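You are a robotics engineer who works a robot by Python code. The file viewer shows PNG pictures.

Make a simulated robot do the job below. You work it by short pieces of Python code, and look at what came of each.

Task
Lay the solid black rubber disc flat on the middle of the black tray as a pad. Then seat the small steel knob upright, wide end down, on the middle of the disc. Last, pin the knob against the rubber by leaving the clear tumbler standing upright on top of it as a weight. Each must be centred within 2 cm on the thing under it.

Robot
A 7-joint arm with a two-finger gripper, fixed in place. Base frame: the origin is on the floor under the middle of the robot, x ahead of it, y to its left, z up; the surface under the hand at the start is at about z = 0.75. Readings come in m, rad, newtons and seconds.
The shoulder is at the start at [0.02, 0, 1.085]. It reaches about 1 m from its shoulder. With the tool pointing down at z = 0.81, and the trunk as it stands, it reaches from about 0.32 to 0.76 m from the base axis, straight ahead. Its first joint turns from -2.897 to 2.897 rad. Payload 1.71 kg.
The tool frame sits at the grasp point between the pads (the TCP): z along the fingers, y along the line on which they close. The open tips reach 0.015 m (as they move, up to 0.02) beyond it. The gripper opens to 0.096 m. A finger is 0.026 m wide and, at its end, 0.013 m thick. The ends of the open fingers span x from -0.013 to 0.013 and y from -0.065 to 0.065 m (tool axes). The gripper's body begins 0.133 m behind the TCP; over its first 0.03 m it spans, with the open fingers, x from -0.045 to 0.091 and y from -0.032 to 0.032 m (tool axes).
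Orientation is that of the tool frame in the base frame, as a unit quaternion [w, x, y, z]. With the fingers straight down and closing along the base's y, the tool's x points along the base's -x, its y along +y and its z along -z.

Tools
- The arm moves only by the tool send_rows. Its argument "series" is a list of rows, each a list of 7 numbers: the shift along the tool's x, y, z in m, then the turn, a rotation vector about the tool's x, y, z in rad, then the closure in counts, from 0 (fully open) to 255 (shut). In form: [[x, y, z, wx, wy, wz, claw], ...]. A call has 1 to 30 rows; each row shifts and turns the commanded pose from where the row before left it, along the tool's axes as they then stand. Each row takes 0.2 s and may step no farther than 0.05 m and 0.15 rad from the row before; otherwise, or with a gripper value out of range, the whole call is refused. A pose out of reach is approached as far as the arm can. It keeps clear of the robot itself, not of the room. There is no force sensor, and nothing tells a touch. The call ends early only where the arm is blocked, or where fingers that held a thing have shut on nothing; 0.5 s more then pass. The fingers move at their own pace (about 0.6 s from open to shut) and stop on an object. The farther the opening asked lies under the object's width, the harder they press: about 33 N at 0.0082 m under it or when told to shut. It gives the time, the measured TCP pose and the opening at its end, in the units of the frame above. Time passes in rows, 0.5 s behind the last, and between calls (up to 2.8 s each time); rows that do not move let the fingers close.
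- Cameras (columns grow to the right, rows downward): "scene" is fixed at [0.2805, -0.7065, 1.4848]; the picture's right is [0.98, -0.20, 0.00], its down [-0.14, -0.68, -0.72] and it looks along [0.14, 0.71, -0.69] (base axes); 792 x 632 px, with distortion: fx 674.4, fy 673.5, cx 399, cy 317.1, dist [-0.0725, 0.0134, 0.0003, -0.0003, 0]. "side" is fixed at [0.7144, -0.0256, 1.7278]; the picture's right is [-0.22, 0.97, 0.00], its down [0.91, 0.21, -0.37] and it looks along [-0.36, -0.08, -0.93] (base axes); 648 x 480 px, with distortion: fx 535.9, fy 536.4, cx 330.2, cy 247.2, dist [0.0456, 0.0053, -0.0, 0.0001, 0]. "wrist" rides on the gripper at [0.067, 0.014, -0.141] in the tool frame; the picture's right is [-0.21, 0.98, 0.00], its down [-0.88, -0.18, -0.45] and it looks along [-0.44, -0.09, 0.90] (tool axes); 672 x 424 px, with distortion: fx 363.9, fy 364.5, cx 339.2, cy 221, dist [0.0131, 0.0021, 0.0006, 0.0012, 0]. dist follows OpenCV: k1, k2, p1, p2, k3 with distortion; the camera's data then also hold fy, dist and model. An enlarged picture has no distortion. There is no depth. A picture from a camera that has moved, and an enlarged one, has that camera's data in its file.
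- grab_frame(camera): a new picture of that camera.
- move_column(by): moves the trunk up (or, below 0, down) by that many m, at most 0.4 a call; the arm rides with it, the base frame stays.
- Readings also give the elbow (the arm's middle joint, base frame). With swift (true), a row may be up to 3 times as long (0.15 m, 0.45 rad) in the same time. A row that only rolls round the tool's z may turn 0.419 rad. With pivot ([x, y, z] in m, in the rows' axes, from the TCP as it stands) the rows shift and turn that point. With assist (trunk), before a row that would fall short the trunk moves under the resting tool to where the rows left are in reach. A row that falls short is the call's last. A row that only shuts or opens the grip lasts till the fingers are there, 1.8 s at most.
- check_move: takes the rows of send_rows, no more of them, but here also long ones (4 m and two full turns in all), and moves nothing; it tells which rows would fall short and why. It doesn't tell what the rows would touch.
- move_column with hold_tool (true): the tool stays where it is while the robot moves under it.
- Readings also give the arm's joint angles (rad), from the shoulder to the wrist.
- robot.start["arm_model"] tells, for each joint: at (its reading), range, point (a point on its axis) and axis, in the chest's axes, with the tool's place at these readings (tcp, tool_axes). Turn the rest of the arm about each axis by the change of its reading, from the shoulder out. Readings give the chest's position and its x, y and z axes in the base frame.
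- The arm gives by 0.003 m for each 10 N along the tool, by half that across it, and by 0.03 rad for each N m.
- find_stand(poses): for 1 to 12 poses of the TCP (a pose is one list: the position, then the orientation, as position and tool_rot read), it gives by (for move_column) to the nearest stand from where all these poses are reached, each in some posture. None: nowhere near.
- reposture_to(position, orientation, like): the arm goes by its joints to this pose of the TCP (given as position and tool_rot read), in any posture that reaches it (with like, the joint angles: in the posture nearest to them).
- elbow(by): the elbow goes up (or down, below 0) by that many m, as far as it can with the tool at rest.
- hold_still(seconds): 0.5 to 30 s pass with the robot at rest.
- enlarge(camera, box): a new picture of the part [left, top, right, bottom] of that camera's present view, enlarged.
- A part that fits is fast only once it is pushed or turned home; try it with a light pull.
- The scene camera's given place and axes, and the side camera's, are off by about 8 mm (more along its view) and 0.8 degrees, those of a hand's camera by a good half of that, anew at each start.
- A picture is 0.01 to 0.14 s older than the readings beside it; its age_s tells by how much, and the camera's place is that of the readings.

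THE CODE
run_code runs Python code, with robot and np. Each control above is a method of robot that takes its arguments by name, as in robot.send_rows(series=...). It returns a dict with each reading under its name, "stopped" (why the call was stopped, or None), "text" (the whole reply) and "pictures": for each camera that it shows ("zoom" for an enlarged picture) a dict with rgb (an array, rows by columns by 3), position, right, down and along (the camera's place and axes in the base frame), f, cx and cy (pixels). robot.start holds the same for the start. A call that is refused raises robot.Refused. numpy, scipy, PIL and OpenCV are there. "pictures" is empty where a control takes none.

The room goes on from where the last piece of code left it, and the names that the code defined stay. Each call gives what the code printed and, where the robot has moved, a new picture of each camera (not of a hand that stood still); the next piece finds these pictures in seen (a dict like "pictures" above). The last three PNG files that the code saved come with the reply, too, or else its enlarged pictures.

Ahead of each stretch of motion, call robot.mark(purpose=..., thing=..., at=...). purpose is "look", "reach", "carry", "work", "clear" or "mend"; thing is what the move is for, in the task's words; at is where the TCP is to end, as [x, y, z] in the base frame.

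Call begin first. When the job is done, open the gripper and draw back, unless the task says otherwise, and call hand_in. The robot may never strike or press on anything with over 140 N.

Request:
begin()

```text
The code runs in /workdir/runs/start0.
time: 0.0
position: [0.4605, -0.3828, 1.0879]
tool_rot: [0.0, 0.0, 1.0, -0.001]
grip_width: 0.096
joint angles: [0.679, 0.522, -0.099, 1.349, 0.063, 1.26, -0.784]
elbow: [0.2001, -0.1478, 1.415]
trunk travel left (down, up): [-0.163, 0.222]
chest position: [0.0186, -0.0011, 1.084]
chest axes: [[0.9999, 0.0003, -0.0166], [-0.0003, 1.0, 0.0], [0.0166, 0.0, 0.9999]]
at 0 s; pictures: scene, wrist, side
```

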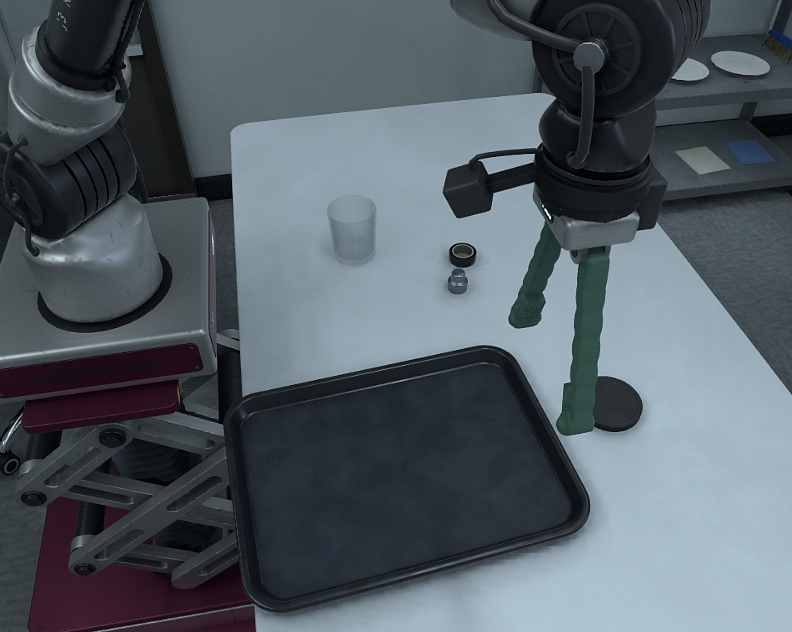

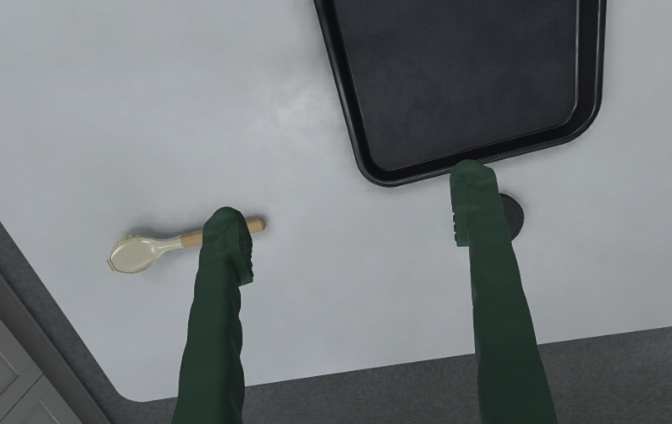

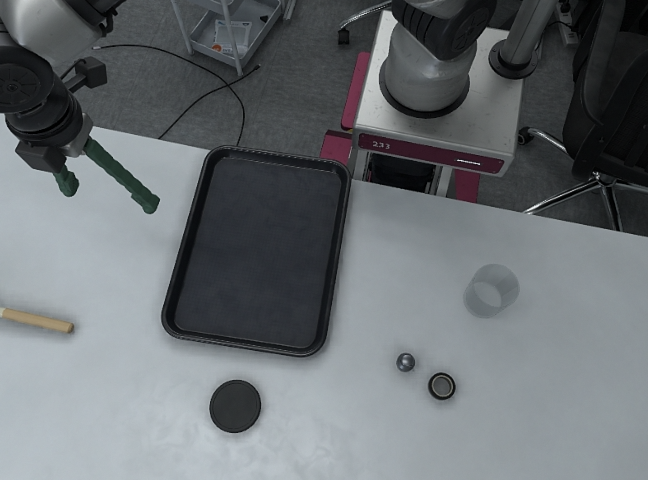

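```python
import pprint
print({k:v for k,v in robot.start.items() if k not in ('pictures',)})
P=robot.start['pictures']
for k,v in P.items(): print(k,{a:b for a,b in v.items() if a!='rgb'})
from PIL import Image
def zoom(cam,box,name):
    r=robot.enlarge(camera=cam,box=box)
    z=r['pictures']['zoom']
    Image.fromarray(z['rgb']).save(name+'.png')
    print(name,z['rgb'].shape,{a:b for a,b in z.items() if a!='rgb'})
    return z
z1=zoom('scene',[420,230,500,310],'z1')
z2=zoom('scene',[300,180,410,280],'z2')
z3=zoom('scene',[560,355,670,450],'z3')
```

```text
{'stopped': None, 'text': 'time: 0.0\nposition: [0.4605, -0.3828, 1.0879]\ntool_rot: [0.0, 0.0, 1.0, -0.001]\ngrip_width: 0.096\njoint angles: [0.679, 0.522, -0.099, 1.349, 0.063, 1.26, -0.784]\nelbow: [0.2001, -0.1478, 1.415]\ntrunk travel left (down, up): [-0.163, 0.222]\nchest position: [0.0186, -0.0011, 1.084]\nchest axes: [[0.9999, 0.0003, -0.0166], [-0.0003, 1.0, 0.0], [0.0166, 0.0, 0.9999]]', 'time': 0.0, 'position': [0.4605, -0.3828, 1.0879], 'tool_rot': [0.0, 0.0, 1.0, -0.001], 'grip_width': 0.096, 'joint angles': [0.679, 0.522, -0.099, 1.349, 0.063, 1.26, -0.784], 'elbow': [0.2001, -0.1478, 1.415], 'trunk travel left (down, up)': [-0.163, 0.222], 'chest position': [0.0186, -0.0011, 1.084], 'chest axes': [[0.9999, 0.0003, -0.0166], [-0.0003, 1.0, 0.0], [0.0166, 0.0, 0.9999]], 'arm_model': {'at': [0.67893, 0.52238, -0.09896, 1.35001, 0.06213, 1.26013, -0.7833], 'range': [[-2.86234, 2.86234], [-1.46608, 2.05949], [-2.56563, 2.56563], [0.03491, 2.56563], [-2.86234, 2.86234], [-2.00713, 2.00713], [-3.00197, 3.00197]], 'point': [[0.0048, 0.0, -0.1689], [0.002, 0.0, 0.0005], [0.0471, -0.0378, 0.1059], [0.1763, -0.15, 0.3331], [0.259, -0.2291, 0.3395], [0.416, -0.3833, 0.2745], [0.4182, -0.3834, 0.2045]], 'axis':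 [[0.0166, 0.0, -0.9999], [0.6279, 0.7782, 0.0104], [0.3739, -0.3133, 0.8729], [0.6922, 0.7207, -0.0378], [0.6842, -0.672, -0.2833], [0.7052, 0.7087, 0.0218], [0.032, -0.001, -0.9995]], 'slides': [False, False, False, False, False, False, False], 'tcp': [0.4242, -0.3836, 0.0176], 'tool_axes': [[-0.9995, -0.0002, -0.032], [-0.0002, 1.0, -0.001], [0.032, -0.001, -0.9995]]}}
scene {'position': array([ 0.2805, -0.7065,  1.4848]), 'right': array([ 0.9805, -0.1965,  0.    ]), 'down': array([-0.136 , -0.6789, -0.7215]), 'along': array([ 0.1417,  0.7075, -0.6924]), 'f': 674.4, 'cx': 399.0, 'cy': 317.1, 'fy': 673.5, 'dist': array([-0.0725,  0.0134,  0.0003, -0.0003,  0.    ]), 'model': 'radial', 'age_s': 0.095}
wrist {'position': array([ 0.3953, -0.3689,  1.2275]), 'right': array([ 0.2058,  0.9786, -0.0018]), 'down': array([ 0.8764, -0.1835,  0.4452]), 'along': array([ 0.4354, -0.0932, -0.8954]), 'f': 363.9, 'cx': 339.2, 'cy': 221.0, 'fy': 364.5, 'dist': array([0.0131, 0.0021, 0.0006, 0.0012, 0.    ]), 'model': 'radial', 'age_s': 0.103}
side {'position': array([ 0.7144, -0.0256,  1.7278]), 'right': array([-0.2226,  0.9749,  0.    ]), 'down': array([ 0.9055,  0.2067, -0.3706]), 'along': array([-0.3613, -0.0825, -0.9288]), 'f': 535.9, 'cx': 330.2, 'cy': 247.2, 'fy': 536.4, 'dist': array([ 0.0456,  0.0053, -0.    ,  0.0001,  0.    ]), 'model': 'radial', 'age_s': 0.125}
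z1 (632, 792, 3) {'position': array([ 0.2805, -0.7065,  1.4848]), 'right': array([ 0.9805, -0.1965,  0.    ]), 'down': array([-0.136 , -0.6789, -0.7215]), 'along': array([ 0.1417,  0.7075, -0.6924]), 'f': 5308.2, 'cx': -85.6, 'cy': 688.4, 'age_s': 0.095}
z2 (632, 792, 3) {'position': array([ 0.2805, -0.7065,  1.4848]), 'right': array([ 0.9805, -0.1965,  0.    ]), 'down': array([-0.136 , -0.6789, -0.7215]), 'along': array([ 0.1417,  0.7075, -0.6924]), 'f': 4232.4, 'cx': 673.3, 'cy': 865.4, 'age_s': 0.095}
z3 (632, 792, 3) {'position': array([ 0.2805, -0.7065,  1.4848]), 'right': array([ 0.9805, -0.1965,  0.    ]), 'down': array([-0.136 , -0.6789, -0.7215]), 'along': array([ 0.1417,  0.7075, -0.6924]), 'f': 4401.3, 'cx': -1029.5, 'cy': -248.6, 'age_s': 0.095}
at 0 s; pictures: z1.png, z2.png, z3.png
```

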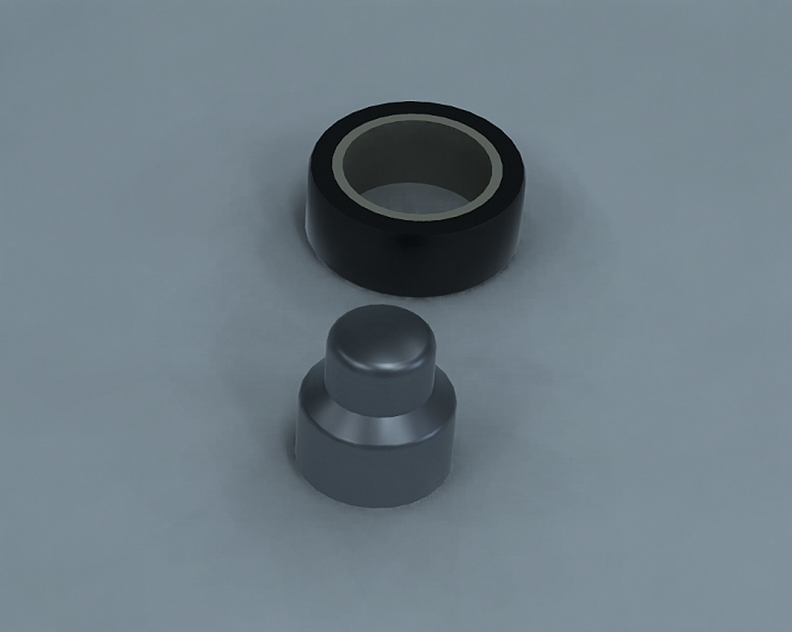

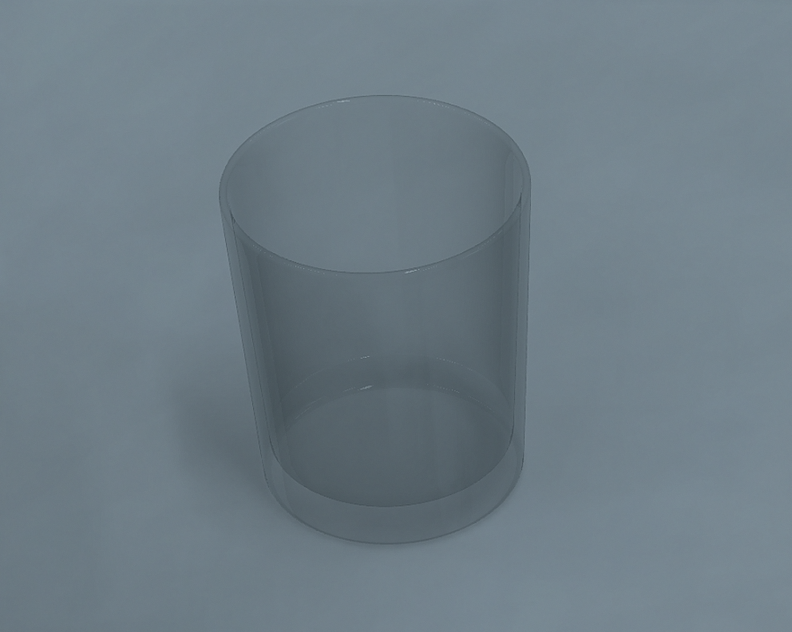

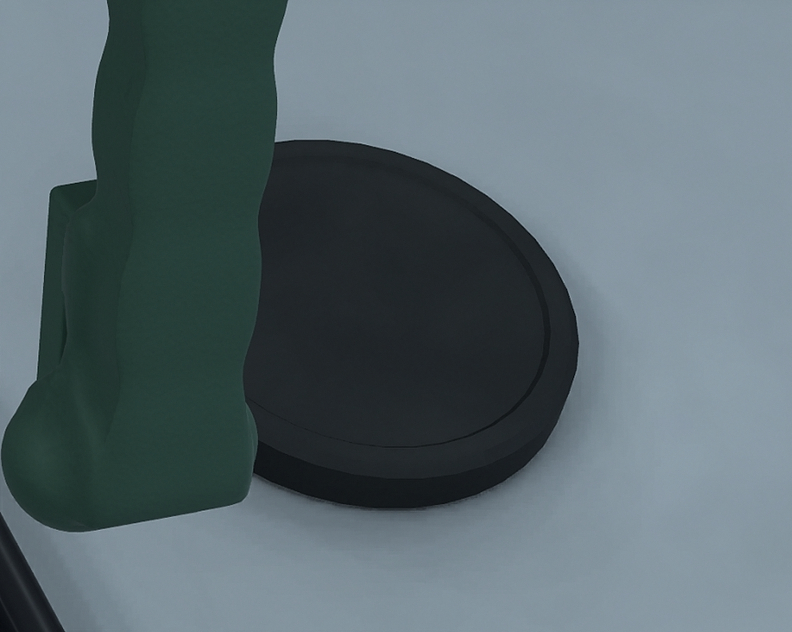

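```python
s1=zoom('side',[380,335,470,410],'s1')
s2=zoom('side',[445,250,540,330],'s2')
s3=zoom('side',[190,368,285,443],'s3')
```

```text
s1 (481, 648, 3) {'position': array([ 0.7144, -0.0256,  1.7278]), 'right': array([-0.2226,  0.9749,  0.    ]), 'down': array([ 0.9055,  0.2067, -0.3706]), 'along': array([-0.3613, -0.0825, -0.9288]), 'f': 3458.9, 'cx': -285.3, 'cy': -563.8, 'age_s': 0.125}
s2 (481, 648, 3) {'position': array([ 0.7144, -0.0256,  1.7278]), 'right': array([-0.2226,  0.9749,  0.    ]), 'down': array([ 0.9055,  0.2067, -0.3706]), 'along': array([-0.3613, -0.0825, -0.9288]), 'f': 3238.3, 'cx': -651.3, 'cy': -16.9, 'age_s': 0.125}
s3 (481, 648, 3) {'position': array([ 0.7144, -0.0256,  1.7278]), 'right': array([-0.2226,  0.9749,  0.    ]), 'down': array([ 0.9055,  0.2067, -0.3706]), 'along': array([-0.3613, -0.0825, -0.9288]), 'f': 3470.3, 'cx': 920.7, 'cy': -777.3, 'age_s': 0.125}
at 0 s; pictures: s1.png, s2.png, s3.png
```

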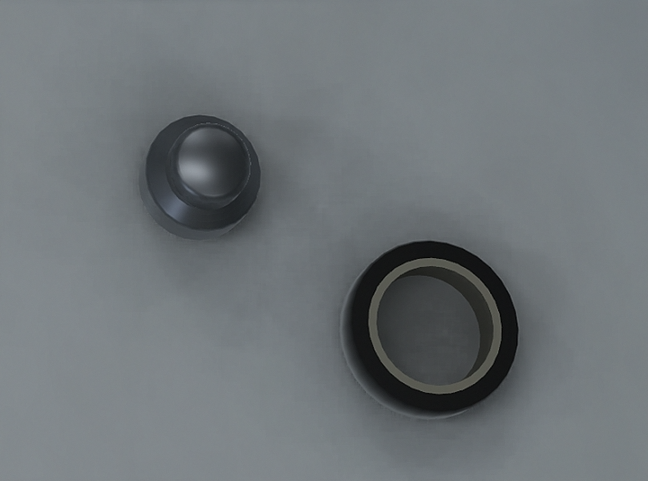

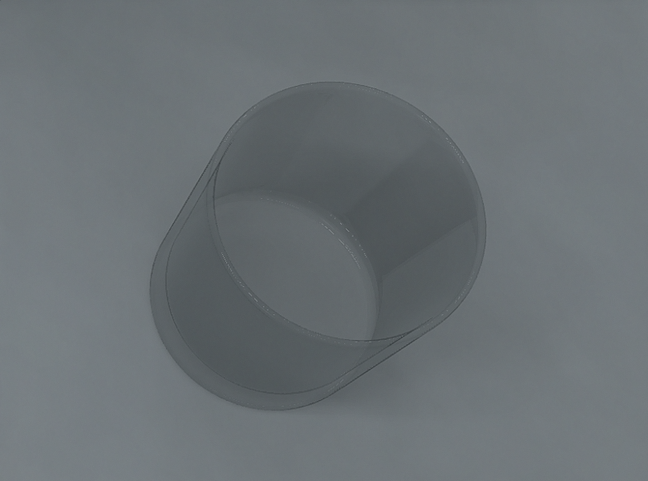

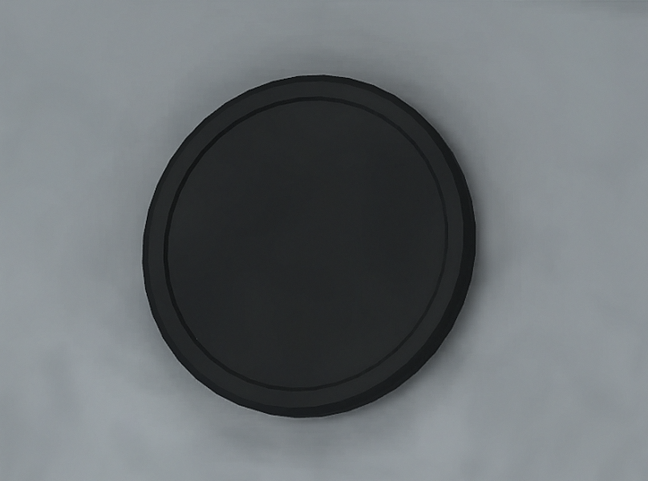

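```python
import cv2
from scipy.spatial.transform import Rotation as Rot
from scipy.optimize import least_squares
def K(c): return np.array([[c['f'],0,c['cx']],[0,c.get('fy',c['f']),c['cy']],[0,0,1.]])
def Rm(c):
    R=np.array([c['right'],c['down'],c['along']],float)
    u,s,vt=np.linalg.svd(R); return u@vt
def ray(c,uv):
    d=np.array(c.get('dist',np.zeros(5)),float)
    p=cv2.undistortPoints(np.array(uv,float).reshape(-1,1,2),K(c),d).reshape(-1,2)
    r=np.c_[p,np.ones(len(p))]@Rm(c)
    r/=np.linalg.norm(r,axis=1)[:,None]
    return r if np.ndim(uv)>1 else r[0]
def onz(c,uv,z):
    r=ray(c,uv); o=np.array(c['position'])
    t=(z-o[2])/r[...,2]
    return o+r*(t[...,None] if np.ndim(t) else t)
def proj(c,X):
    X=np.array(X,float); R=Rm(c)
    p=(X.reshape(-1,3)-c['position'])@R.T
    uv,_=cv2.projectPoints(p,np.zeros(3),np.zeros(3),K(c),np.array(c.get('dist',np.zeros(5)),float))
    uv=uv.reshape(-1,2)
    return uv if X.ndim>1 else uv[0]
def tri(*a):
    A=np.zeros((3,3));b=np.zeros(3)
    for c,uv in a:
        r=ray(c,uv);M=np.eye(3)-np.outer(r,r);A+=M;b+=M@c['position']
    X=np.linalg.solve(A,b)
    e=[np.linalg.norm(np.cross(ray(c,uv),X-c['position'])) for c,uv in a]
    return X,e
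np.set_printoptions(precision=4,suppress=True)
print('tape top',tri((z1,(417,167)),(s1,(435,326))))
print('knob top',tri((z1,(381,336)),(s1,(213,160))))
print('glass rim',tri((z2,(375,184)),(s2,(347,214))))
print('glass bottom',tri((z2,(394,463)),(s2,(270,298))))
print('disc top',tri((z3,(358,305)),(s3,(306,243))))
for z in (0.75,0.76):
    p=onz(s3,[(143,260),(477,232),(320,75),(300,417)],z);print(p,np.linalg.norm(p[0]-p[1]),np.linalg.norm(p[2]-p[3]))
t1=zoom('side',[140,130,380,370],'t1')
t2=zoom('scene',[210,330,600,625],'t2')
```

```text
tape top (array([0.5555, 0.1325, 0.7948]), [np.float64(0.0003048091707268637), np.float64(0.00030480917072670005)])
knob top (array([0.5288, 0.0665, 0.8078]), [np.float64(0.0008498663103583722), np.float64(0.0008498663103585296)])
glass rim (array([0.3832, 0.1852, 0.8653]), [np.float64(0.0013472394879836783), np.float64(0.0013472394879836718)])
glass bottom (array([0.3825, 0.1864, 0.7755]), [np.float64(0.00034782176219375066), np.float64(0.00034782176219380606)])
disc top (array([ 0.6661, -0.204 ,  0.7842]), [np.float64(0.0027973691527790885), np.float64(0.0027973691527792286)])
[[ 0.6761 -0.2506  0.75  ]
 [ 0.6489 -0.1643  0.75  ]
 [ 0.6182 -0.2178  0.75  ]
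 [ 0.7053 -0.1975  0.75  ]] 0.0904768177548257 0.08945262798905493
[[ 0.6765 -0.2483  0.76  ]
 [ 0.6495 -0.1629  0.76  ]
 [ 0.6191 -0.2159  0.76  ]
 [ 0.7054 -0.1958  0.76  ]] 0.08955150769392548 0.08853779235815848
t1 (481, 648, 3) {'position': array([ 0.7144, -0.0256,  1.7278]), 'right': array([-0.2226,  0.9749,  0.    ]), 'down': array([ 0.9055,  0.2067, -0.3706]), 'along': array([-0.3613, -0.0825, -0.9288]), 'f': 1078.7, 'cx': 464.1, 'cy': 234.9, 'age_s': 0.125}
t2 (632, 792, 3) {'position': array([ 0.2805, -0.7065,  1.4848]), 'right': array([ 0.9805, -0.1965,  0.    ]), 'down': array([-0.136 , -0.6789, -0.7215]), 'along': array([ 0.1417,  0.7075, -0.6924]), 'f': 1341.5, 'cx': 383.4, 'cy': -10.0, 'age_s': 0.095}
at 0 s; pictures: t1.png, t2.png
```

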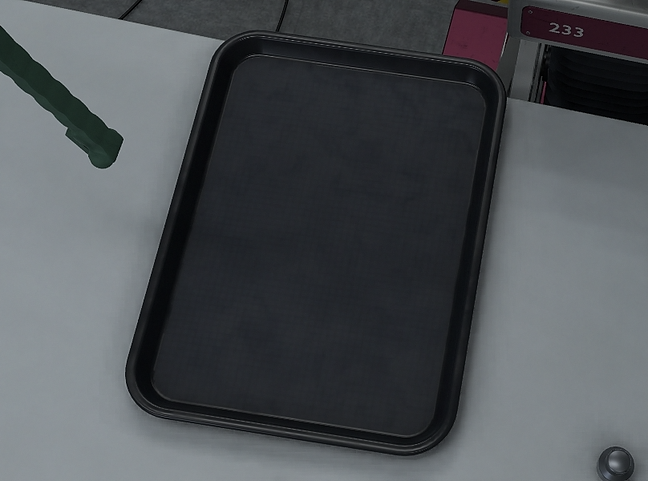

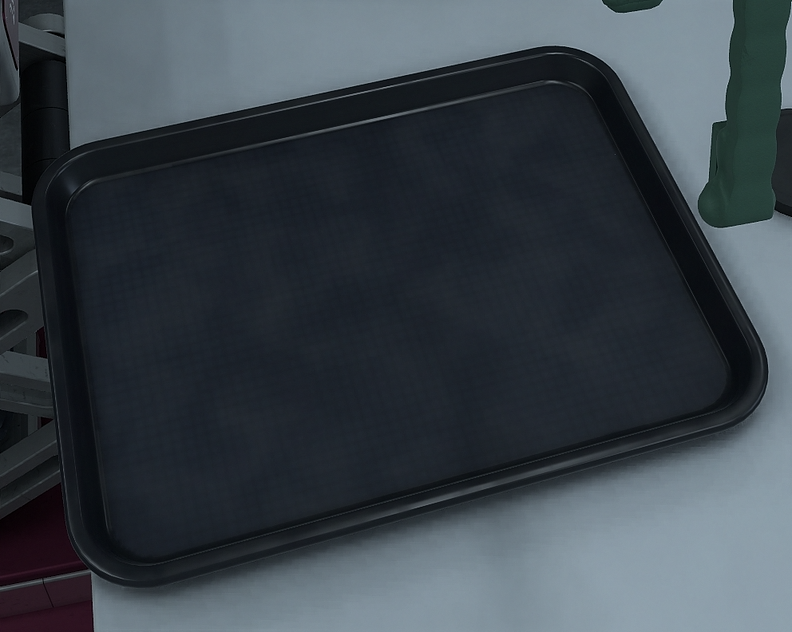

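```python
f1=zoom('scene',[480,230,660,450],'f1')
f2=zoom('side',[30,120,180,230],'f2')
f3=zoom('wrist',[170,130,550,330],'f3')
```

```text
f1 (632, 792, 3) {'position': array([ 0.2805, -0.7065,  1.4848]), 'right': array([ 0.9805, -0.1965,  0.    ]), 'down': array([-0.136 , -0.6789, -0.7215]), 'along': array([ 0.1417,  0.7075, -0.6924]), 'f': 1910.6, 'cx': -93.8, 'cy': 250.1, 'age_s': 0.095}
f2 (481, 648, 3) {'position': array([ 0.7144, -0.0256,  1.7278]), 'right': array([-0.2226,  0.9749,  0.    ]), 'down': array([ 0.9055,  0.2067, -0.3706]), 'along': array([-0.3613, -0.0825, -0.9288]), 'f': 2357.7, 'cx': 1303.4, 'cy': 555.7, 'age_s': 0.125}
f3 (422, 672, 3) {'position': array([ 0.3953, -0.3689,  1.2275]), 'right': array([ 0.2058,  0.9786, -0.0018]), 'down': array([ 0.8764, -0.1835,  0.4452]), 'along': array([ 0.4354, -0.0932, -0.8954]), 'f': 646.2, 'cx': 300.0, 'cy': 195.3, 'age_s': 0.103}
at 0 s; pictures: f1.png, f2.png, f3.png
```

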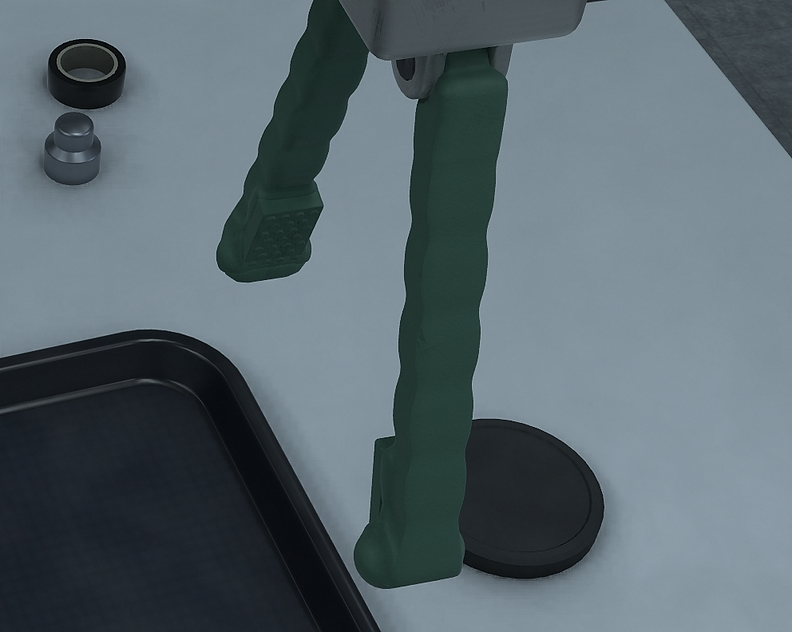

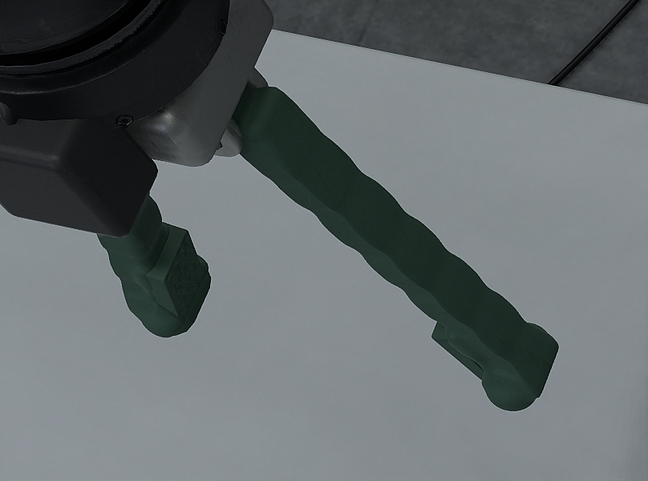

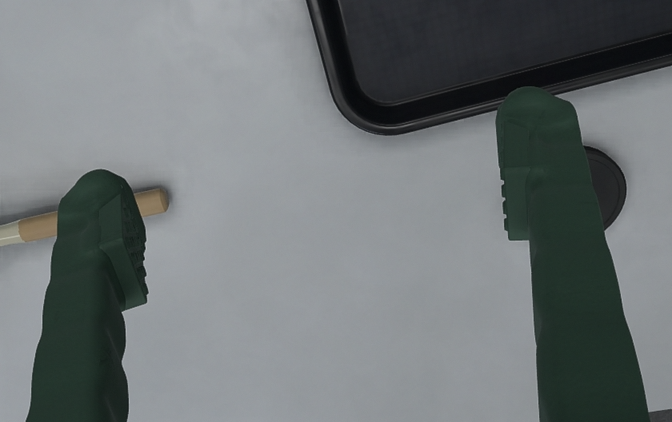

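```python
def zoomb(cam,box,name,g=0.6):
    r=robot.enlarge(camera=cam,box=box)
    z=r['pictures']['zoom']
    im=(255*(z['rgb']/255.)**g).astype(np.uint8)
    Image.fromarray(im).save(name+'.png')
    return z
g1=zoomb('wrist',[185,195,285,295],'g1')
g2=zoomb('wrist',[425,150,535,260],'g2')
g3=zoomb('scene',[495,280,560,340],'g3')
```

```text
at 0 s; pictures: g1.png, g2.png, g3.png
```

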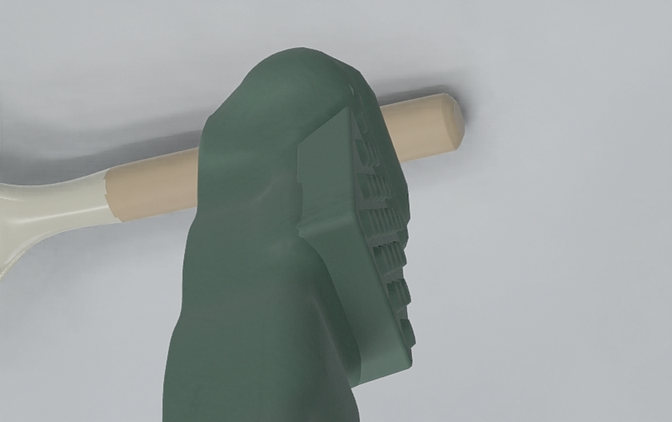

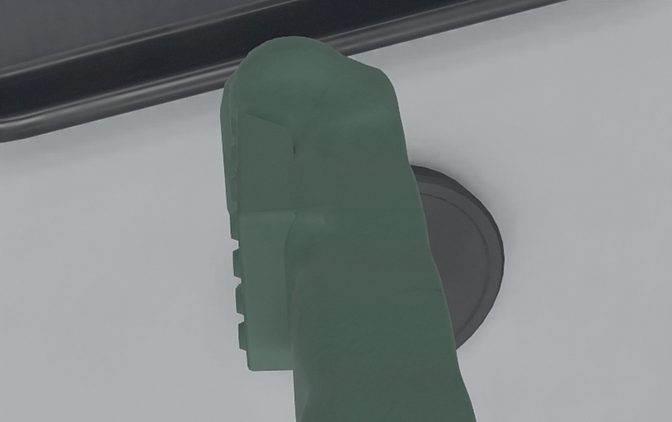

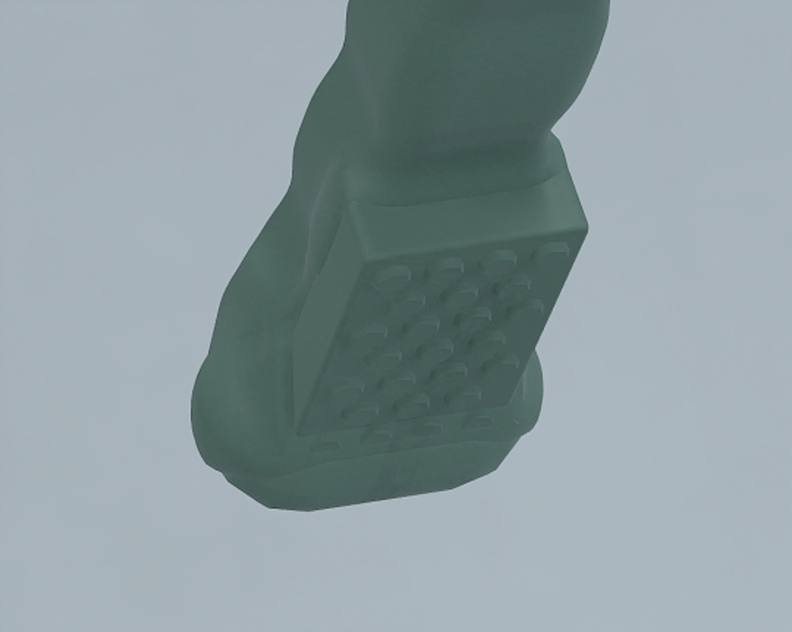

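```python
def Rq(q): return Rot.from_quat([q[1],q[2],q[3],q[0]]).as_matrix()
p0=np.array(robot.start['position']);R0=Rq(robot.start['tool_rot'])
for a,b in (((361,259),(229,213)),((588,228),(249,370))):
    X,e=tri((g3,a),(g2,b));print((X-p0)@R0,e)
# -y finger: side & wrist
for a,b in (((188,230),(357,213)),((166,279),(412,366))):
    X,e=tri((f2,a),(g1,b));print((X-p0)@R0,e)
X,e=tri((f2,(432,336)),(g2,(249,370)));print((X-p0)@R0,e)
X,e=tri((f2,(432,336)),(g3,(588,228)));print((X-p0)@R0,e)
X,e=tri((f2,(188,230)),(f1,(375,440)));print((X-p0)@R0,e)
g4=zoomb('side',[45,160,105,205],'g4')
g5=zoomb('side',[115,175,175,220],'g5')
g6=zoomb('wrist',[300,0,620,200],'g6')
```

```text
[ 0.0091  0.039  -0.0352] [np.float64(0.0029967327447634343), np.float64(0.002996732744763306)]
[-0.0096  0.0411 -0.0318] [np.float64(0.003926327501131502), np.float64(0.003926327501131291)]
[ 0.0098 -0.0353 -0.0326] [np.float64(0.002995685265465326), np.float64(0.0029956852654652354)]
[-0.0064 -0.0361 -0.0313] [np.float64(0.002907342744351656), np.float64(0.002907342744351863)]
[-0.0061  0.0411 -0.0294] [np.float64(0.0006170122215216672), np.float64(0.0006170122215215678)]
[-0.0103  0.0429 -0.0344] [np.float64(0.0028354222326181008), np.float64(0.0028354222326180747)]
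[ 0.007  -0.0403 -0.033 ] [np.float64(0.0031159254582121564), np.float64(0.0031159254582122944)]
at 0 s; pictures: g4.png, g5.png, g6.png
```

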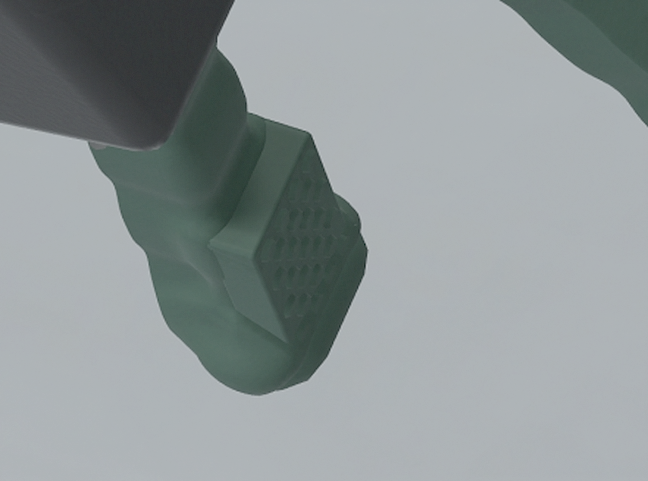

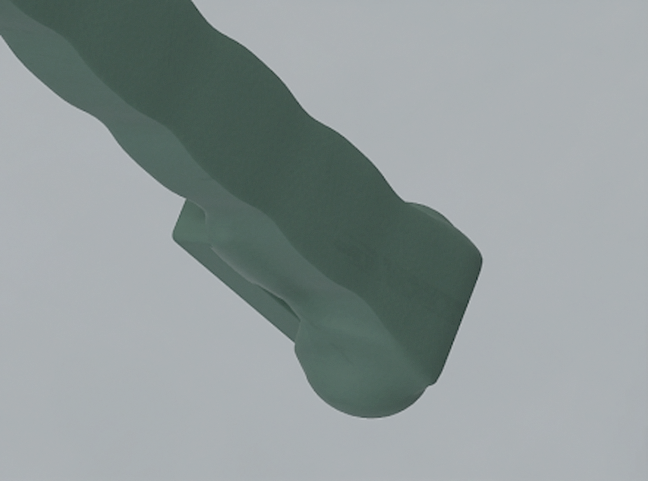

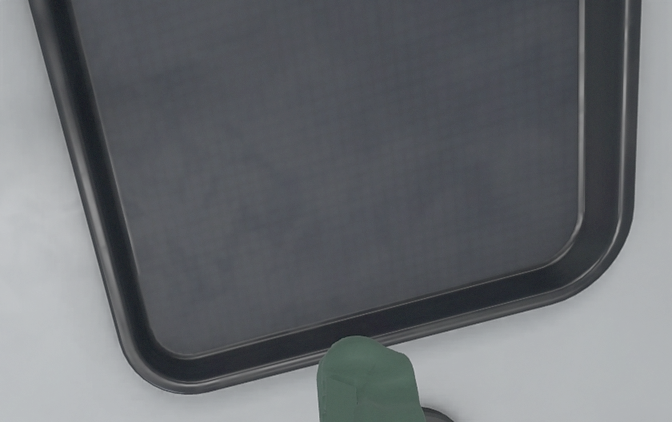

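```python
from scipy.ndimage import map_coordinates, gaussian_filter
def circ(cx,cy,z,r,n=90,a0=0,a1=2*np.pi):
    a=np.linspace(a0,a1,n,endpoint=False); return np.c_[cx+r*np.cos(a),cy+r*np.sin(a),np.full(n,z)]
def rrect(cx,cy,z,yaw,hx,hy,r,n=20):
    pts=[]
    C=[(hx-r,hy-r),(-hx+r,hy-r),(-hx+r,-hy+r),(hx-r,-hy+r)]
    for k in range(4):
        a=np.linspace(k*np.pi/2,(k+1)*np.pi/2,8)
        arc=np.c_[C[k][0]+r*np.cos(a),C[k][1]+r*np.sin(a)]
        nx=np.array(C[(k+1)%4])+r*np.array([np.cos(a[-1]),np.sin(a[-1])])
        pts+=[arc,np.linspace(arc[-1],nx,n)[1:-1]]
    p=np.vstack(pts);c,s=np.cos(yaw),np.sin(yaw)
    return np.c_[cx+c*p[:,0]-s*p[:,1],cy+s*p[:,0]+c*p[:,1],np.full(len(p),z)]
def dark_contour(c,seed,thr,bgmin):
    im=c['rgb'].astype(float);g=gaussian_filter(im.mean(2),0.7)
    green=(gaussian_filter(im[...,1]-0.5*(im[...,0]+im[...,2]),1.0)>5)&(g<90)
    m=((g<thr)&~green).astype(np.uint8)
    m=cv2.morphologyEx(m,cv2.MORPH_CLOSE,np.ones((5,5),np.uint8))
    n,l=cv2.connectedComponents(m);m=(l==l[seed[1],seed[0]]).astype(np.uint8)
    ct=max(cv2.findContours(m,cv2.RETR_EXTERNAL,cv2.CHAIN_APPROX_NONE)[0],key=len)[:,0].astype(float)
    gd=cv2.dilate(cv2.morphologyEx(green.astype(np.uint8),cv2.MORPH_OPEN,np.ones((3,3),np.uint8)),np.ones((15,15),np.uint8))
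    out=[];N=len(ct);H,W=g.shape
    for i in range(0,N,8):
        p=ct[i]
        if p[0]<6 or p[1]<6 or p[0]>W-7 or p[1]>H-7 or gd[int(p[1]),int(p[0])]: continue
        t=ct[(i+6)%N]-ct[i-6];t/=np.linalg.norm(t)+1e-9;nn=np.array([t[1],-t[0]])
        if nn@(p-seed)<0: nn=-nn
        s=np.arange(-4,4.01,0.1);q=p+s[:,None]*nn
        v=map_coordinates(g,[q[:,1],q[:,0]],order=1,mode='nearest')
        if v[-1]<bgmin: continue
        d=np.clip(np.gradient(gaussian_filter(v,4)),0,None);k=np.argmax(d)
        w=np.where(d>0.6*d[k],d,0)
        out.append(p+nn*(w@s/w.sum()))
    return np.array(out)
def show(c,name,pts=(),curves=(),g=0.7,sc=1):
    im=(255*(c['rgb']/255.)**g).astype(np.uint8).copy()
    if sc!=1: im=cv2.resize(im,None,fx=sc,fy=sc,interpolation=cv2.INTER_CUBIC)
    for p in pts: cv2.circle(im,tuple(np.round((np.array(p)+.5)*sc-.5).astype(int)),1,(255,0,0),-1)
    for cu in curves: cv2.polylines(im,[np.round(((np.array(cu)+.5)*sc-.5)*16).astype(np.int32)],True,(255,255,0),1,cv2.LINE_AA,4)
    if name: Image.fromarray(im).save(name+'.png')
    return im
e_t1=dark_contour(t1,(320,240),55,75);e_t2=dark_contour(t2,(400,300),70,85);e_g6=dark_contour(g6,(350,150),80,100)
e_s3=dark_contour(s3,(300,240),60,70);e_z3=dark_contour(z3,(400,300),70,75);e_g2=dark_contour(g2,(460,250),75,90)
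print([len(e) for e in (e_t1,e_t2,e_g6,e_s3,e_z3,e_g2)])
def tile(ims,name):
    H=max(i.shape[0] for i in ims)
    Image.fromarray(np.hstack([np.pad(i,((0,H-i.shape[0]),(0,0),(0,0))) for i in ims])).save(name+'.png')
tile([show(t1,None,e_t1),show(t2,None,e_t2),show(g6,None,e_g6)],'a')
tile([show(s3,None,e_s3),show(z3,None,e_z3),show(g2,None,e_g2)],'b')
h1=robot.enlarge(camera='side',box=[0,295,85,345])['pictures']['zoom']
tile([show(h1,None),show(g1,None)],'c')
```

```text
[93, 141, 116, 120, 94, 21]
at 0 s; pictures: c.png
```

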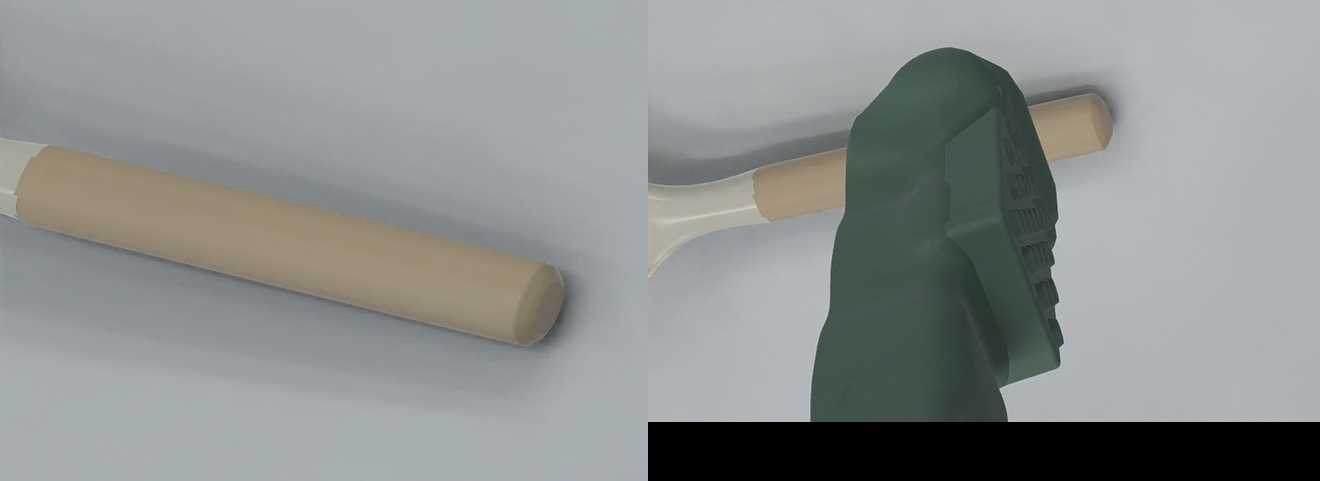

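View /workdir/runs/start0/a.png

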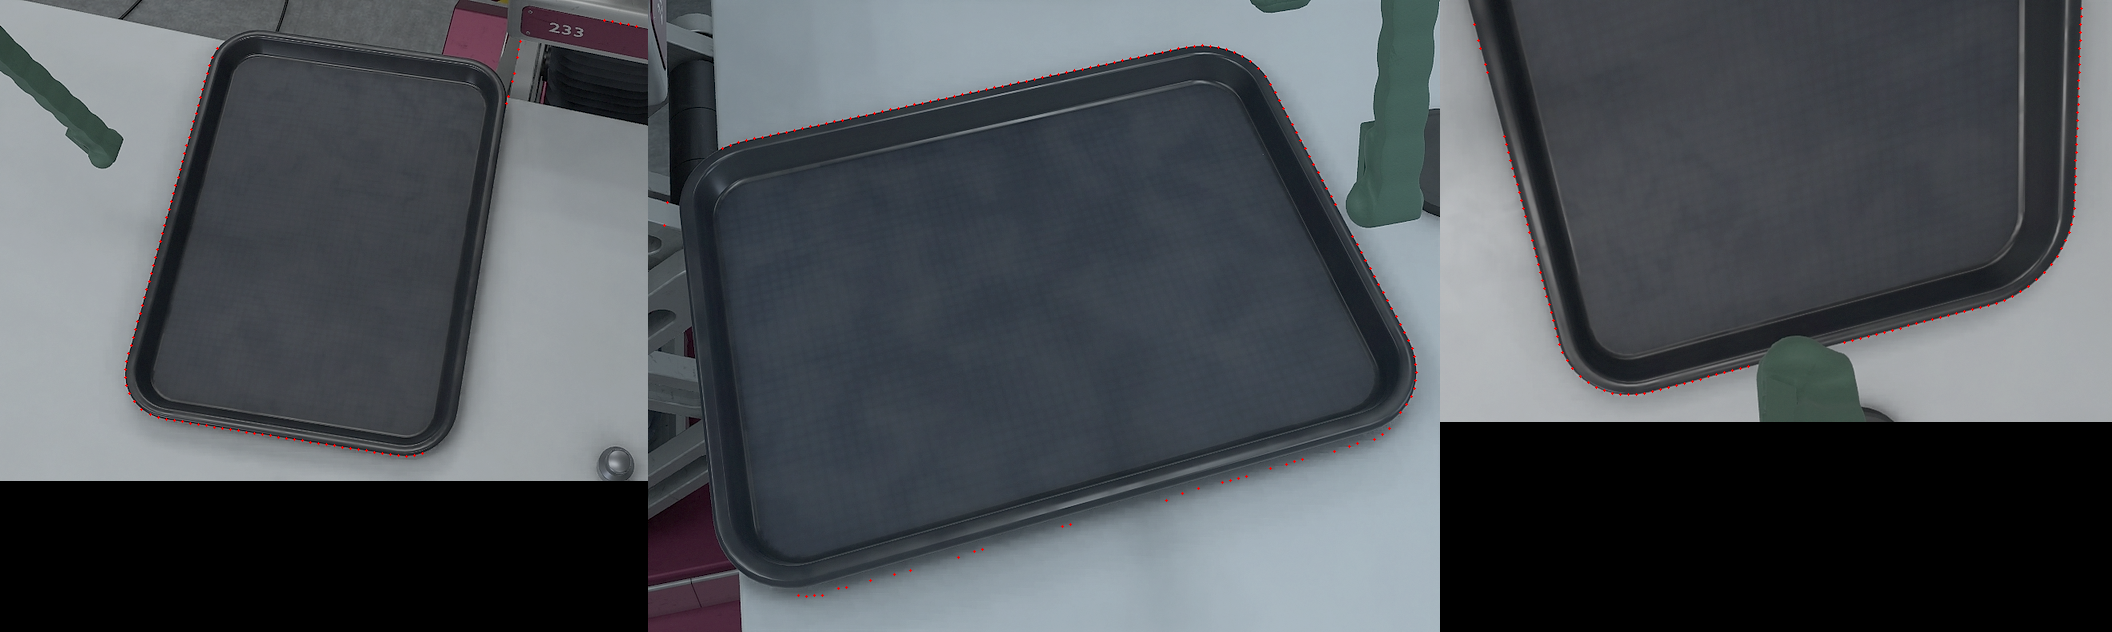

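View /workdir/runs/start0/b.png

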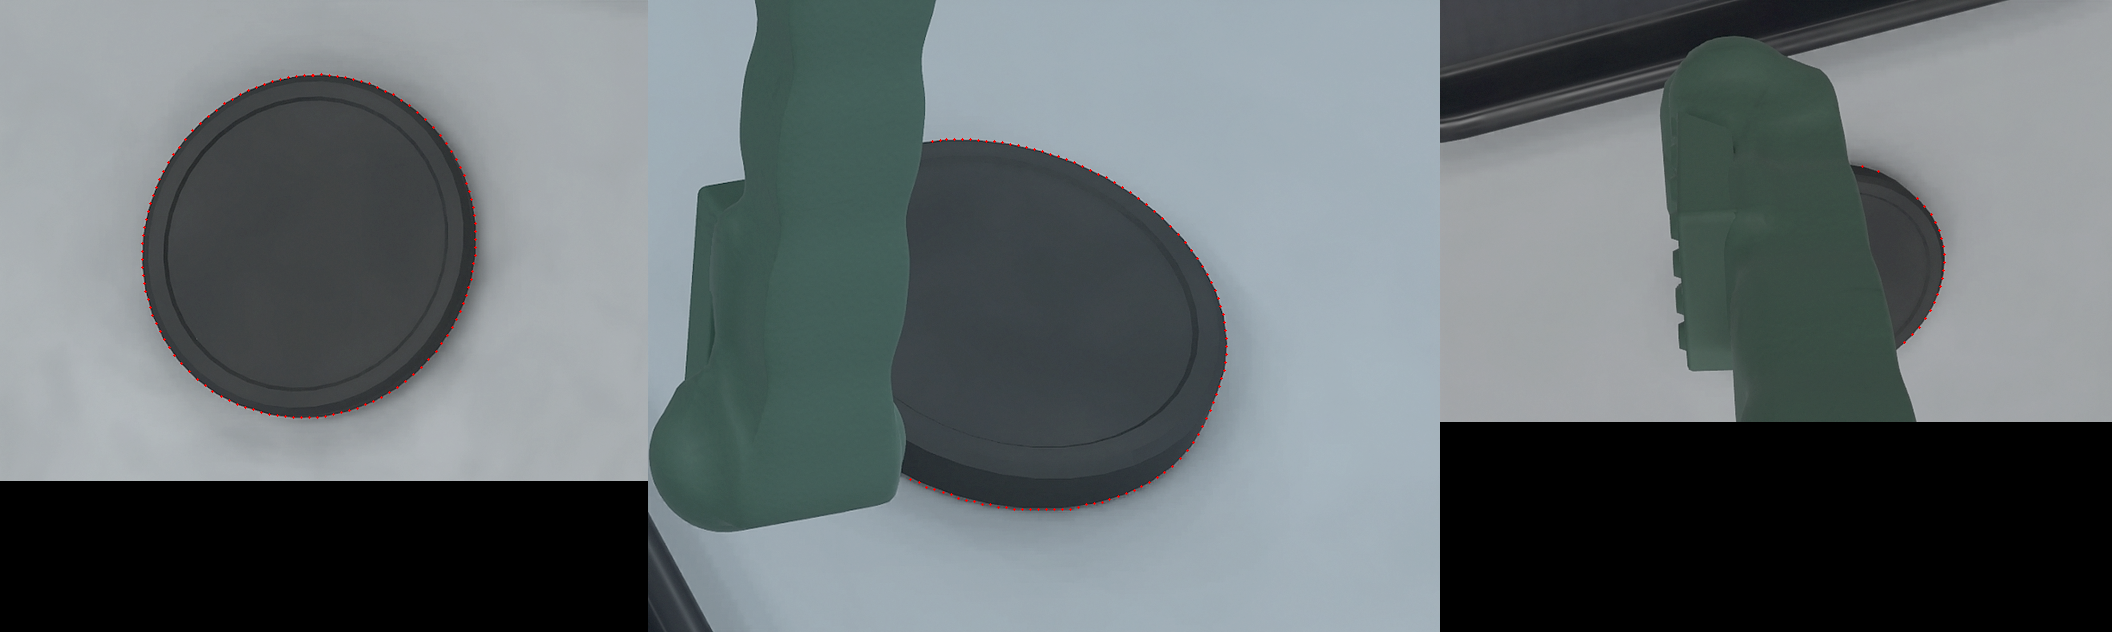

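```python
def kind(c):
    p=np.array(c['position'])
    if np.linalg.norm(p-P['scene']['position'])<1e-3: return 'sc'
    if np.linalg.norm(p-P['side']['position'])<1e-3: return 'sd'
    return 'wr'
V=dict(sc=np.zeros(6),sd=np.zeros(6),wr=np.zeros(6),zt=np.array([0.76]),pad=np.array([0.009,0.039,-0.032]),
  tray=np.array([0.39,-0.2,0.02,0.05,0.19,0.14,0.035,0.002]),disc=np.array([0.665,-0.205,0.044,0.010]),
  tape=np.array([0.5555,0.1325,0.023,0.018,0.018]),spoon=np.array([0.6,-0.5,0.77]),spoon2=np.array([0.6,-0.6,0.77]),
  glass=np.array([0.383,0.186,0.035,0.039,0.09]),knob=np.array([0.529,0.066,0.016,0.018,0.011,0.024,0.035]))
PRI=dict(sc=(np.zeros(6),np.array([.005,.005,.01,.008,.008,.008])),sd=(np.zeros(6),np.array([.005,.005,.01,.008,.008,.008])),wr=(np.zeros(6),np.array([.003,.003,.005,.005,.005,.005])),
  zt=(np.array([0.75]),np.array([0.015])),tray=(V['tray'].copy(),np.array([1,1,1,1,1,1,1,0.001])))
def fix(c,v=None):
    v=v or V; d=v[kind(c)];R=Rm(c)
    o={k:c[k] for k in c}
    R2=(R.T@Rot.from_rotvec(d[3:]).as_matrix()).T
    pos=np.array(c['position'])+R.T@d[:3]
    if 'pose' in c and c['pose'] in v:
        e=v[c['pose']];Q=Rot.from_rotvec(e[3:]).as_matrix();R2=R2@Q.T;pos=pos+e[:3]
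    o.update(position=pos,right=R2[0],down=R2[1],along=R2[2]);return o
def pj(c,X):
    if 'dist' in c: return proj(c,X)
    p=(np.array(X)-c['position'])@np.array([c['right'],c['down'],c['along']]).T
    return p[...,:2]/np.maximum(p[...,2:],0.01)*c['f']+[c['cx'],c['cy']]
def sdist(pts,poly):
    a=poly;b=np.roll(poly,-1,0);ab=b-a;L=(ab**2).sum(1)+1e-12
    ap=pts[:,None]-a[None];t=np.clip((ap*ab).sum(2)/L,0,1)
    d=np.linalg.norm(ap-t[...,None]*ab,axis=2);k=d.argmin(1);i=np.arange(len(pts))
    cr=ab[k,0]*ap[i,k,1]-ab[k,1]*ap[i,k,0];ar=np.sum(a[:,0]*b[:,1]-a[:,1]*b[:,0])
    return -np.sign(cr*ar)*d[i,k]
from scipy.spatial import ConvexHull
def hull(p): return p[ConvexHull(p).vertices]
def outline(name,c,v):
    zt=v['zt'][0]
    if name=='tray':
        t=v['tray'];X=rrect(t[0],t[1],zt+t[2],*t[3:7]);p=pj(c,X)
        T=np.roll(X,-1,0)-np.roll(X,1,0);n=np.cross(T,X-c['position']);n/=np.linalg.norm(n,axis=1)[:,None]
        n*=np.sign(((X-X.mean(0))*n).sum(1))[:,None]
        return pj(c,X+n*t[7])
    if name=='disc':
        d=v['disc'];return hull(pj(c,np.vstack([circ(d[0],d[1],zt+0.0005,d[2]),circ(d[0],d[1],zt+d[3],d[2])])))
    if name=='tapering':
        d=v['tape'];return pj(c,circ(d[0],d[1],zt+d[3],d[4]))
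    if name=='tape':
        d=v['tape'];return hull(pj(c,np.vstack([circ(d[0],d[1],zt,d[2]),circ(d[0],d[1],zt+d[3],d[2])])))
    if name=='glass':
        d=v['glass'];return hull(pj(c,np.vstack([circ(d[0],d[1],zt,d[2]),circ(d[0],d[1],zt+d[4],d[3])])))
    if name=='knobbase':
        d=v['knob'];return hull(pj(c,np.vstack([circ(d[0],d[1],zt,d[2]),circ(d[0],d[1],zt+d[3],d[2])])))
    if name=='knobtop':
        d=v['knob'];return hull(pj(c,np.vstack([circ(d[0],d[1],zt+d[5],d[4]),circ(d[0],d[1],zt+d[6]-0.002,d[4]),circ(d[0],d[1],zt+d[6]-0.0006,d[4]-0.0006),circ(d[0],d[1],zt+d[6],d[4]-0.002)])))
    return EXTRA[name](c,v)
EXTRA={}
def padpt(p,R,sx,sy): return lambda v:p+R@(v['pad']*[sx,sy,1])
PT=[(g3,(361,259),padpt(p0,R0,1,1),4),(g3,(588,228),padpt(p0,R0,-1,1),4),(g2,(229,213),padpt(p0,R0,1,1),2),(g2,(248,370),padpt(p0,R0,-1,1),2),
    (g1,(357,213),padpt(p0,R0,1,-1),2),(g1,(412,366),padpt(p0,R0,-1,-1),2),(g4,(310,133),padpt(p0,R0,1,-1),3),(g4,(254,257),padpt(p0,R0,-1,-1),3),
    (g5,(172,237),padpt(p0,R0,-1,1),3),(z3,(51,188),padpt(p0,R0,1,-1),3),
    (h1,(546,307),lambda v:v['spoon'],5),(g1,(457,120),lambda v:v['spoon'],3)]
A=np.array
ED=[(s3,'disc',e_s3,2.5),(z3,'disc',e_z3,2.5),(g2,'disc',e_g2,1.5),
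    (t1,'tray',e_t1[e_t1[:,1]>100],1.5),(t2,'tray',e_t2[(e_t2[:,1]<415)&(e_t2[:,0]>70)],1.5),(g6,'tray',e_g6,1.5),
    (t1,'tray',A([(300,34.5),(400,47),(460,55.5),(250,30.5)]),1),(t2,'tray',A([(40,300),(58,480),(300,547),(500,491),(700,436),(150,587)]),1.5),
    (z1,'tapering',A([(332,165),(503,169),(417,113),(417,221)]),1.5),(s1,'tapering',A([(369,323),(502,330),(431,258),(440,394)]),1.5),
    (z1,'tape',A([(417,101),(417,297),(526,175),(308,180)]),1.5),(s1,'tape',A([(430,241),(518,328),(340,328),(435,419)]),1.5),
    (z2,'glass',A([(385,95),(219,192),(531,180),(390,544),(263,466),(525,455),(300,111),(470,111),(300,519),(480,519)]),1.5),
    (s2,'glass',A([(333,82),(486,228),(150,288),(280,410),(185,205),(380,362),(440,130),(195,377)]),1.5),
    (z1,'knobbase',A([(297,410),(457,405),(375,507),(295,450),(453,455)]),1.5),(z1,'knobtop',A([(381,304),(326,345),(436,345),(380,417)]),1.5),
    (s1,'knobbase',A([(200,115),(261,175),(139,180),(200,240)]),1.5),(s1,'knobtop',A([(212,123),(250,162),(167,167),(208,209)]),2.5)]
def solve(keys=None,verbose=True):
    keys=keys or list(V);sz=[len(V[k]) for k in keys]
    def un(x):
        v=dict(V);i=0
        for k,n in zip(keys,sz): v[k]=x[i:i+n];i+=n
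        return v
    def res(x,split=False):
        v=un(x);r=[];cache={}
        def F(c):
            if id(c) not in cache: cache[id(c)]=fix(c,v)
            return cache[id(c)]
        for c,uv,fn,s in PT: r.append((pj(F(c),fn(v))-uv)/s)
        for c,n,pts,s in ED: r.append(sdist(np.array(pts,float),outline(n,F(c),v))/s)
        for k,(m,s) in PRI.items(): r.append((v[k]-m)/s)
        return r if split else np.concatenate(r)
    x0=np.concatenate([V[k] for k in keys])
    o=least_squares(res,x0,loss='soft_l1',f_scale=2,x_scale=0.01,diff_step=None,max_nfev=40)
    V.update(un(o.x));sd=un(np.sqrt(np.diag(np.linalg.pinv(o.jac.T@o.jac))))
    if verbose:
        for k in keys: print(k,V[k],'+-',sd[k])
        print([round(float(np.sqrt(np.mean(r**2))),2) for r in res(o.x,True)])
import time;t=time.time();solve([k for k in V if k!='spoon2']);print(time.time()-t)
del V['spoon2']
```

```text
sc [-0.0035  0.001   0.0101 -0.0124  0.0006  0.0089] +- [0.0015 0.0028 0.005  0.0014 0.0019 0.0016]
sd [-0.0032  0.0063 -0.0011  0.0004  0.0058  0.0031] +- [0.0031 0.0025 0.0069 0.002  0.002  0.002 ]
wr [-0.0032 -0.0017 -0.0087  0.0017 -0.0004 -0.0019] +- [0.0003 0.0018 0.0034 0.0019 0.0018 0.0017]
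zt [0.7507] +- [0.0063]
pad [ 0.0088  0.0415 -0.023 ] +- [0.0001 0.0004 0.0039]
tray [ 0.3671 -0.2382  0.0189  0.0664  0.2026  0.1501  0.0443  0.0024] +- [0.0012 0.0016 0.0005 0.0022 0.0023 0.0019 0.0012 0.0009]
disc [ 0.667  -0.2037  0.0439  0.011 ] +- [0.0022 0.002  0.0005 0.0003]
tape [0.5568 0.1401 0.0228 0.0163 0.0181] +- [0.0015 0.0055 0.0003 0.0004 0.0002]
spoon [ 0.6002 -0.5287  0.7605] +- [0.0018 0.0021 0.0069]
glass [0.3817 0.1938 0.0349 0.0398 0.0905] +- [0.0016 0.006  0.0004 0.0005 0.0011]
knob [0.5295 0.0721 0.0161 0.0136 0.0109 0.0194 0.0316] +- [0.0013 0.0048 0.0002 0.002  0.0002 0.0006 0.0006]
[0.58, 0.31, 1.3, 1.24, 0.7, 0.59, 0.14, 0.38, 0.03, 0.38, 0.19, 0.18, 0.07, 0.19, 0.1, 0.08, 0.09, 0.09, 0.65, 0.4, 0.29, 0.38, 0.58, 0.42, 0.74, 0.91, 0.34, 0.23, 0.2, 0.3, 0.93, 0.67, 0.89, 0.05, 0.13]
7.639427185058594
at 0 s; pictures: none, as the robot has not moved
```

```python
Rdown=np.diag([-1.,1,-1])
def Ry(yaw): return Rot.from_euler('z',yaw).as_matrix()@Rdown
def quat(R): q=Rot.from_matrix(R).as_quat();return [q[3],q[0],q[1],q[2]]
S=dict(p=p0.copy(),R=R0.copy(),g=0)
def rows_from(poses,grips,p=None,R=None):
    p=S['p'] if p is None else p;R=S['R'] if R is None else R;rows=[]
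    for (q,Q),g in zip(poses,grips):
        rows.append([*map(float,R.T@(q-p)),*map(float,Rot.from_matrix(R.T@Q).as_rotvec()),float(g)]);p,R=q,Q
    return rows
def plan(way,R1=None,g1=None,step=0.04,rad=0.05,nmin=2,rot=(0,1),gr=(0,1)):
    W=[S['p']]+[np.array(w,float) for w in way];R1=S['R'] if R1 is None else R1;g1=S['g'] if g1 is None else g1
    pts=[W[0]]
    for a,b,c in zip(W,W[1:],W[2:]):
        la,lc=np.linalg.norm(a-b),np.linalg.norm(c-b)
        u=b+(a-b)/la*min(rad,la*.5);w=b+(c-b)/lc*min(rad,lc*.5)
        pts+=[(1-t)**2*u+2*t*(1-t)*b+t*t*w for t in np.linspace(0,1,20)]
    pts=np.array(pts+[W[-1]]);s=np.r_[0,np.cumsum(np.linalg.norm(np.diff(pts,axis=0),axis=1))];L=s[-1]
    rv=Rot.from_matrix(S['R'].T@R1).as_rotvec()
    for n in range(nmin,31):
        t=(np.arange(n)+.5);ramp=min(3,n/2);v=np.minimum(1,np.minimum(t,n-t)/ramp);u=np.cumsum(v)/v.sum()
        ur=np.clip((u-rot[0])/(rot[1]-rot[0]),0,1)
        if np.diff(np.r_[0,u]).max()*L<=step and np.diff(np.r_[0,ur]).max()*np.linalg.norm(rv)<=0.14: break
    poses=[(np.array([np.interp(x*L,s,pts[:,k]) for k in range(3)]),S['R']@Rot.from_rotvec(rv*y).as_matrix()) for x,y in zip(u,ur)]
    grips=[round(S['g']+(g1-S['g'])*np.clip((x-gr[0])/(gr[1]-gr[0]),0,1)) for x in u]
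    return poses,grips
def run(poses,grips):
    global last
    last=robot.send_rows(series=rows_from(poses,grips))
    S.update(p=poses[-1][0],R=poses[-1][1],g=grips[-1])
    print(last['text']);print('stopped',last['stopped'],'err',np.array(last['position'])-S['p'],Rot.from_matrix(Rq(last['tool_rot'])@S['R'].T).as_rotvec())
    return last
def go(way,**k): return run(*plan(way,**k))
ps=[(A([.667,-.204,.83]),Ry(0)),(A([.667,-.204,.765]),Ry(0)),(A([.667,-.204,.84]),Ry(0)),(A([.367,-.238,.84]),Ry(0)),(A([.367,-.238,.77]),Ry(0)),(A([.367,-.238,.86]),Ry(0)),
(A([.5295,.072,.85]),Ry(.6)),(A([.5295,.072,.775]),Ry(.6)),(A([.367,-.238,.79]),Ry(0)),(A([.382,.194,.92]),Ry(.6)),(A([.382,.194,.82]),Ry(.6)),(A([.367,-.238,.87]),Ry(0))]
print(robot.check_move(series=rows_from(ps,[0]*len(ps)))['text'])
print(robot.find_stand(poses=[[*map(float,p),*map(float,quat(R))] for p,R in ps])['text'])
```

```text
every row is in reach
by: 0.0
at 0 s; pictures: scene, wrist, side
```

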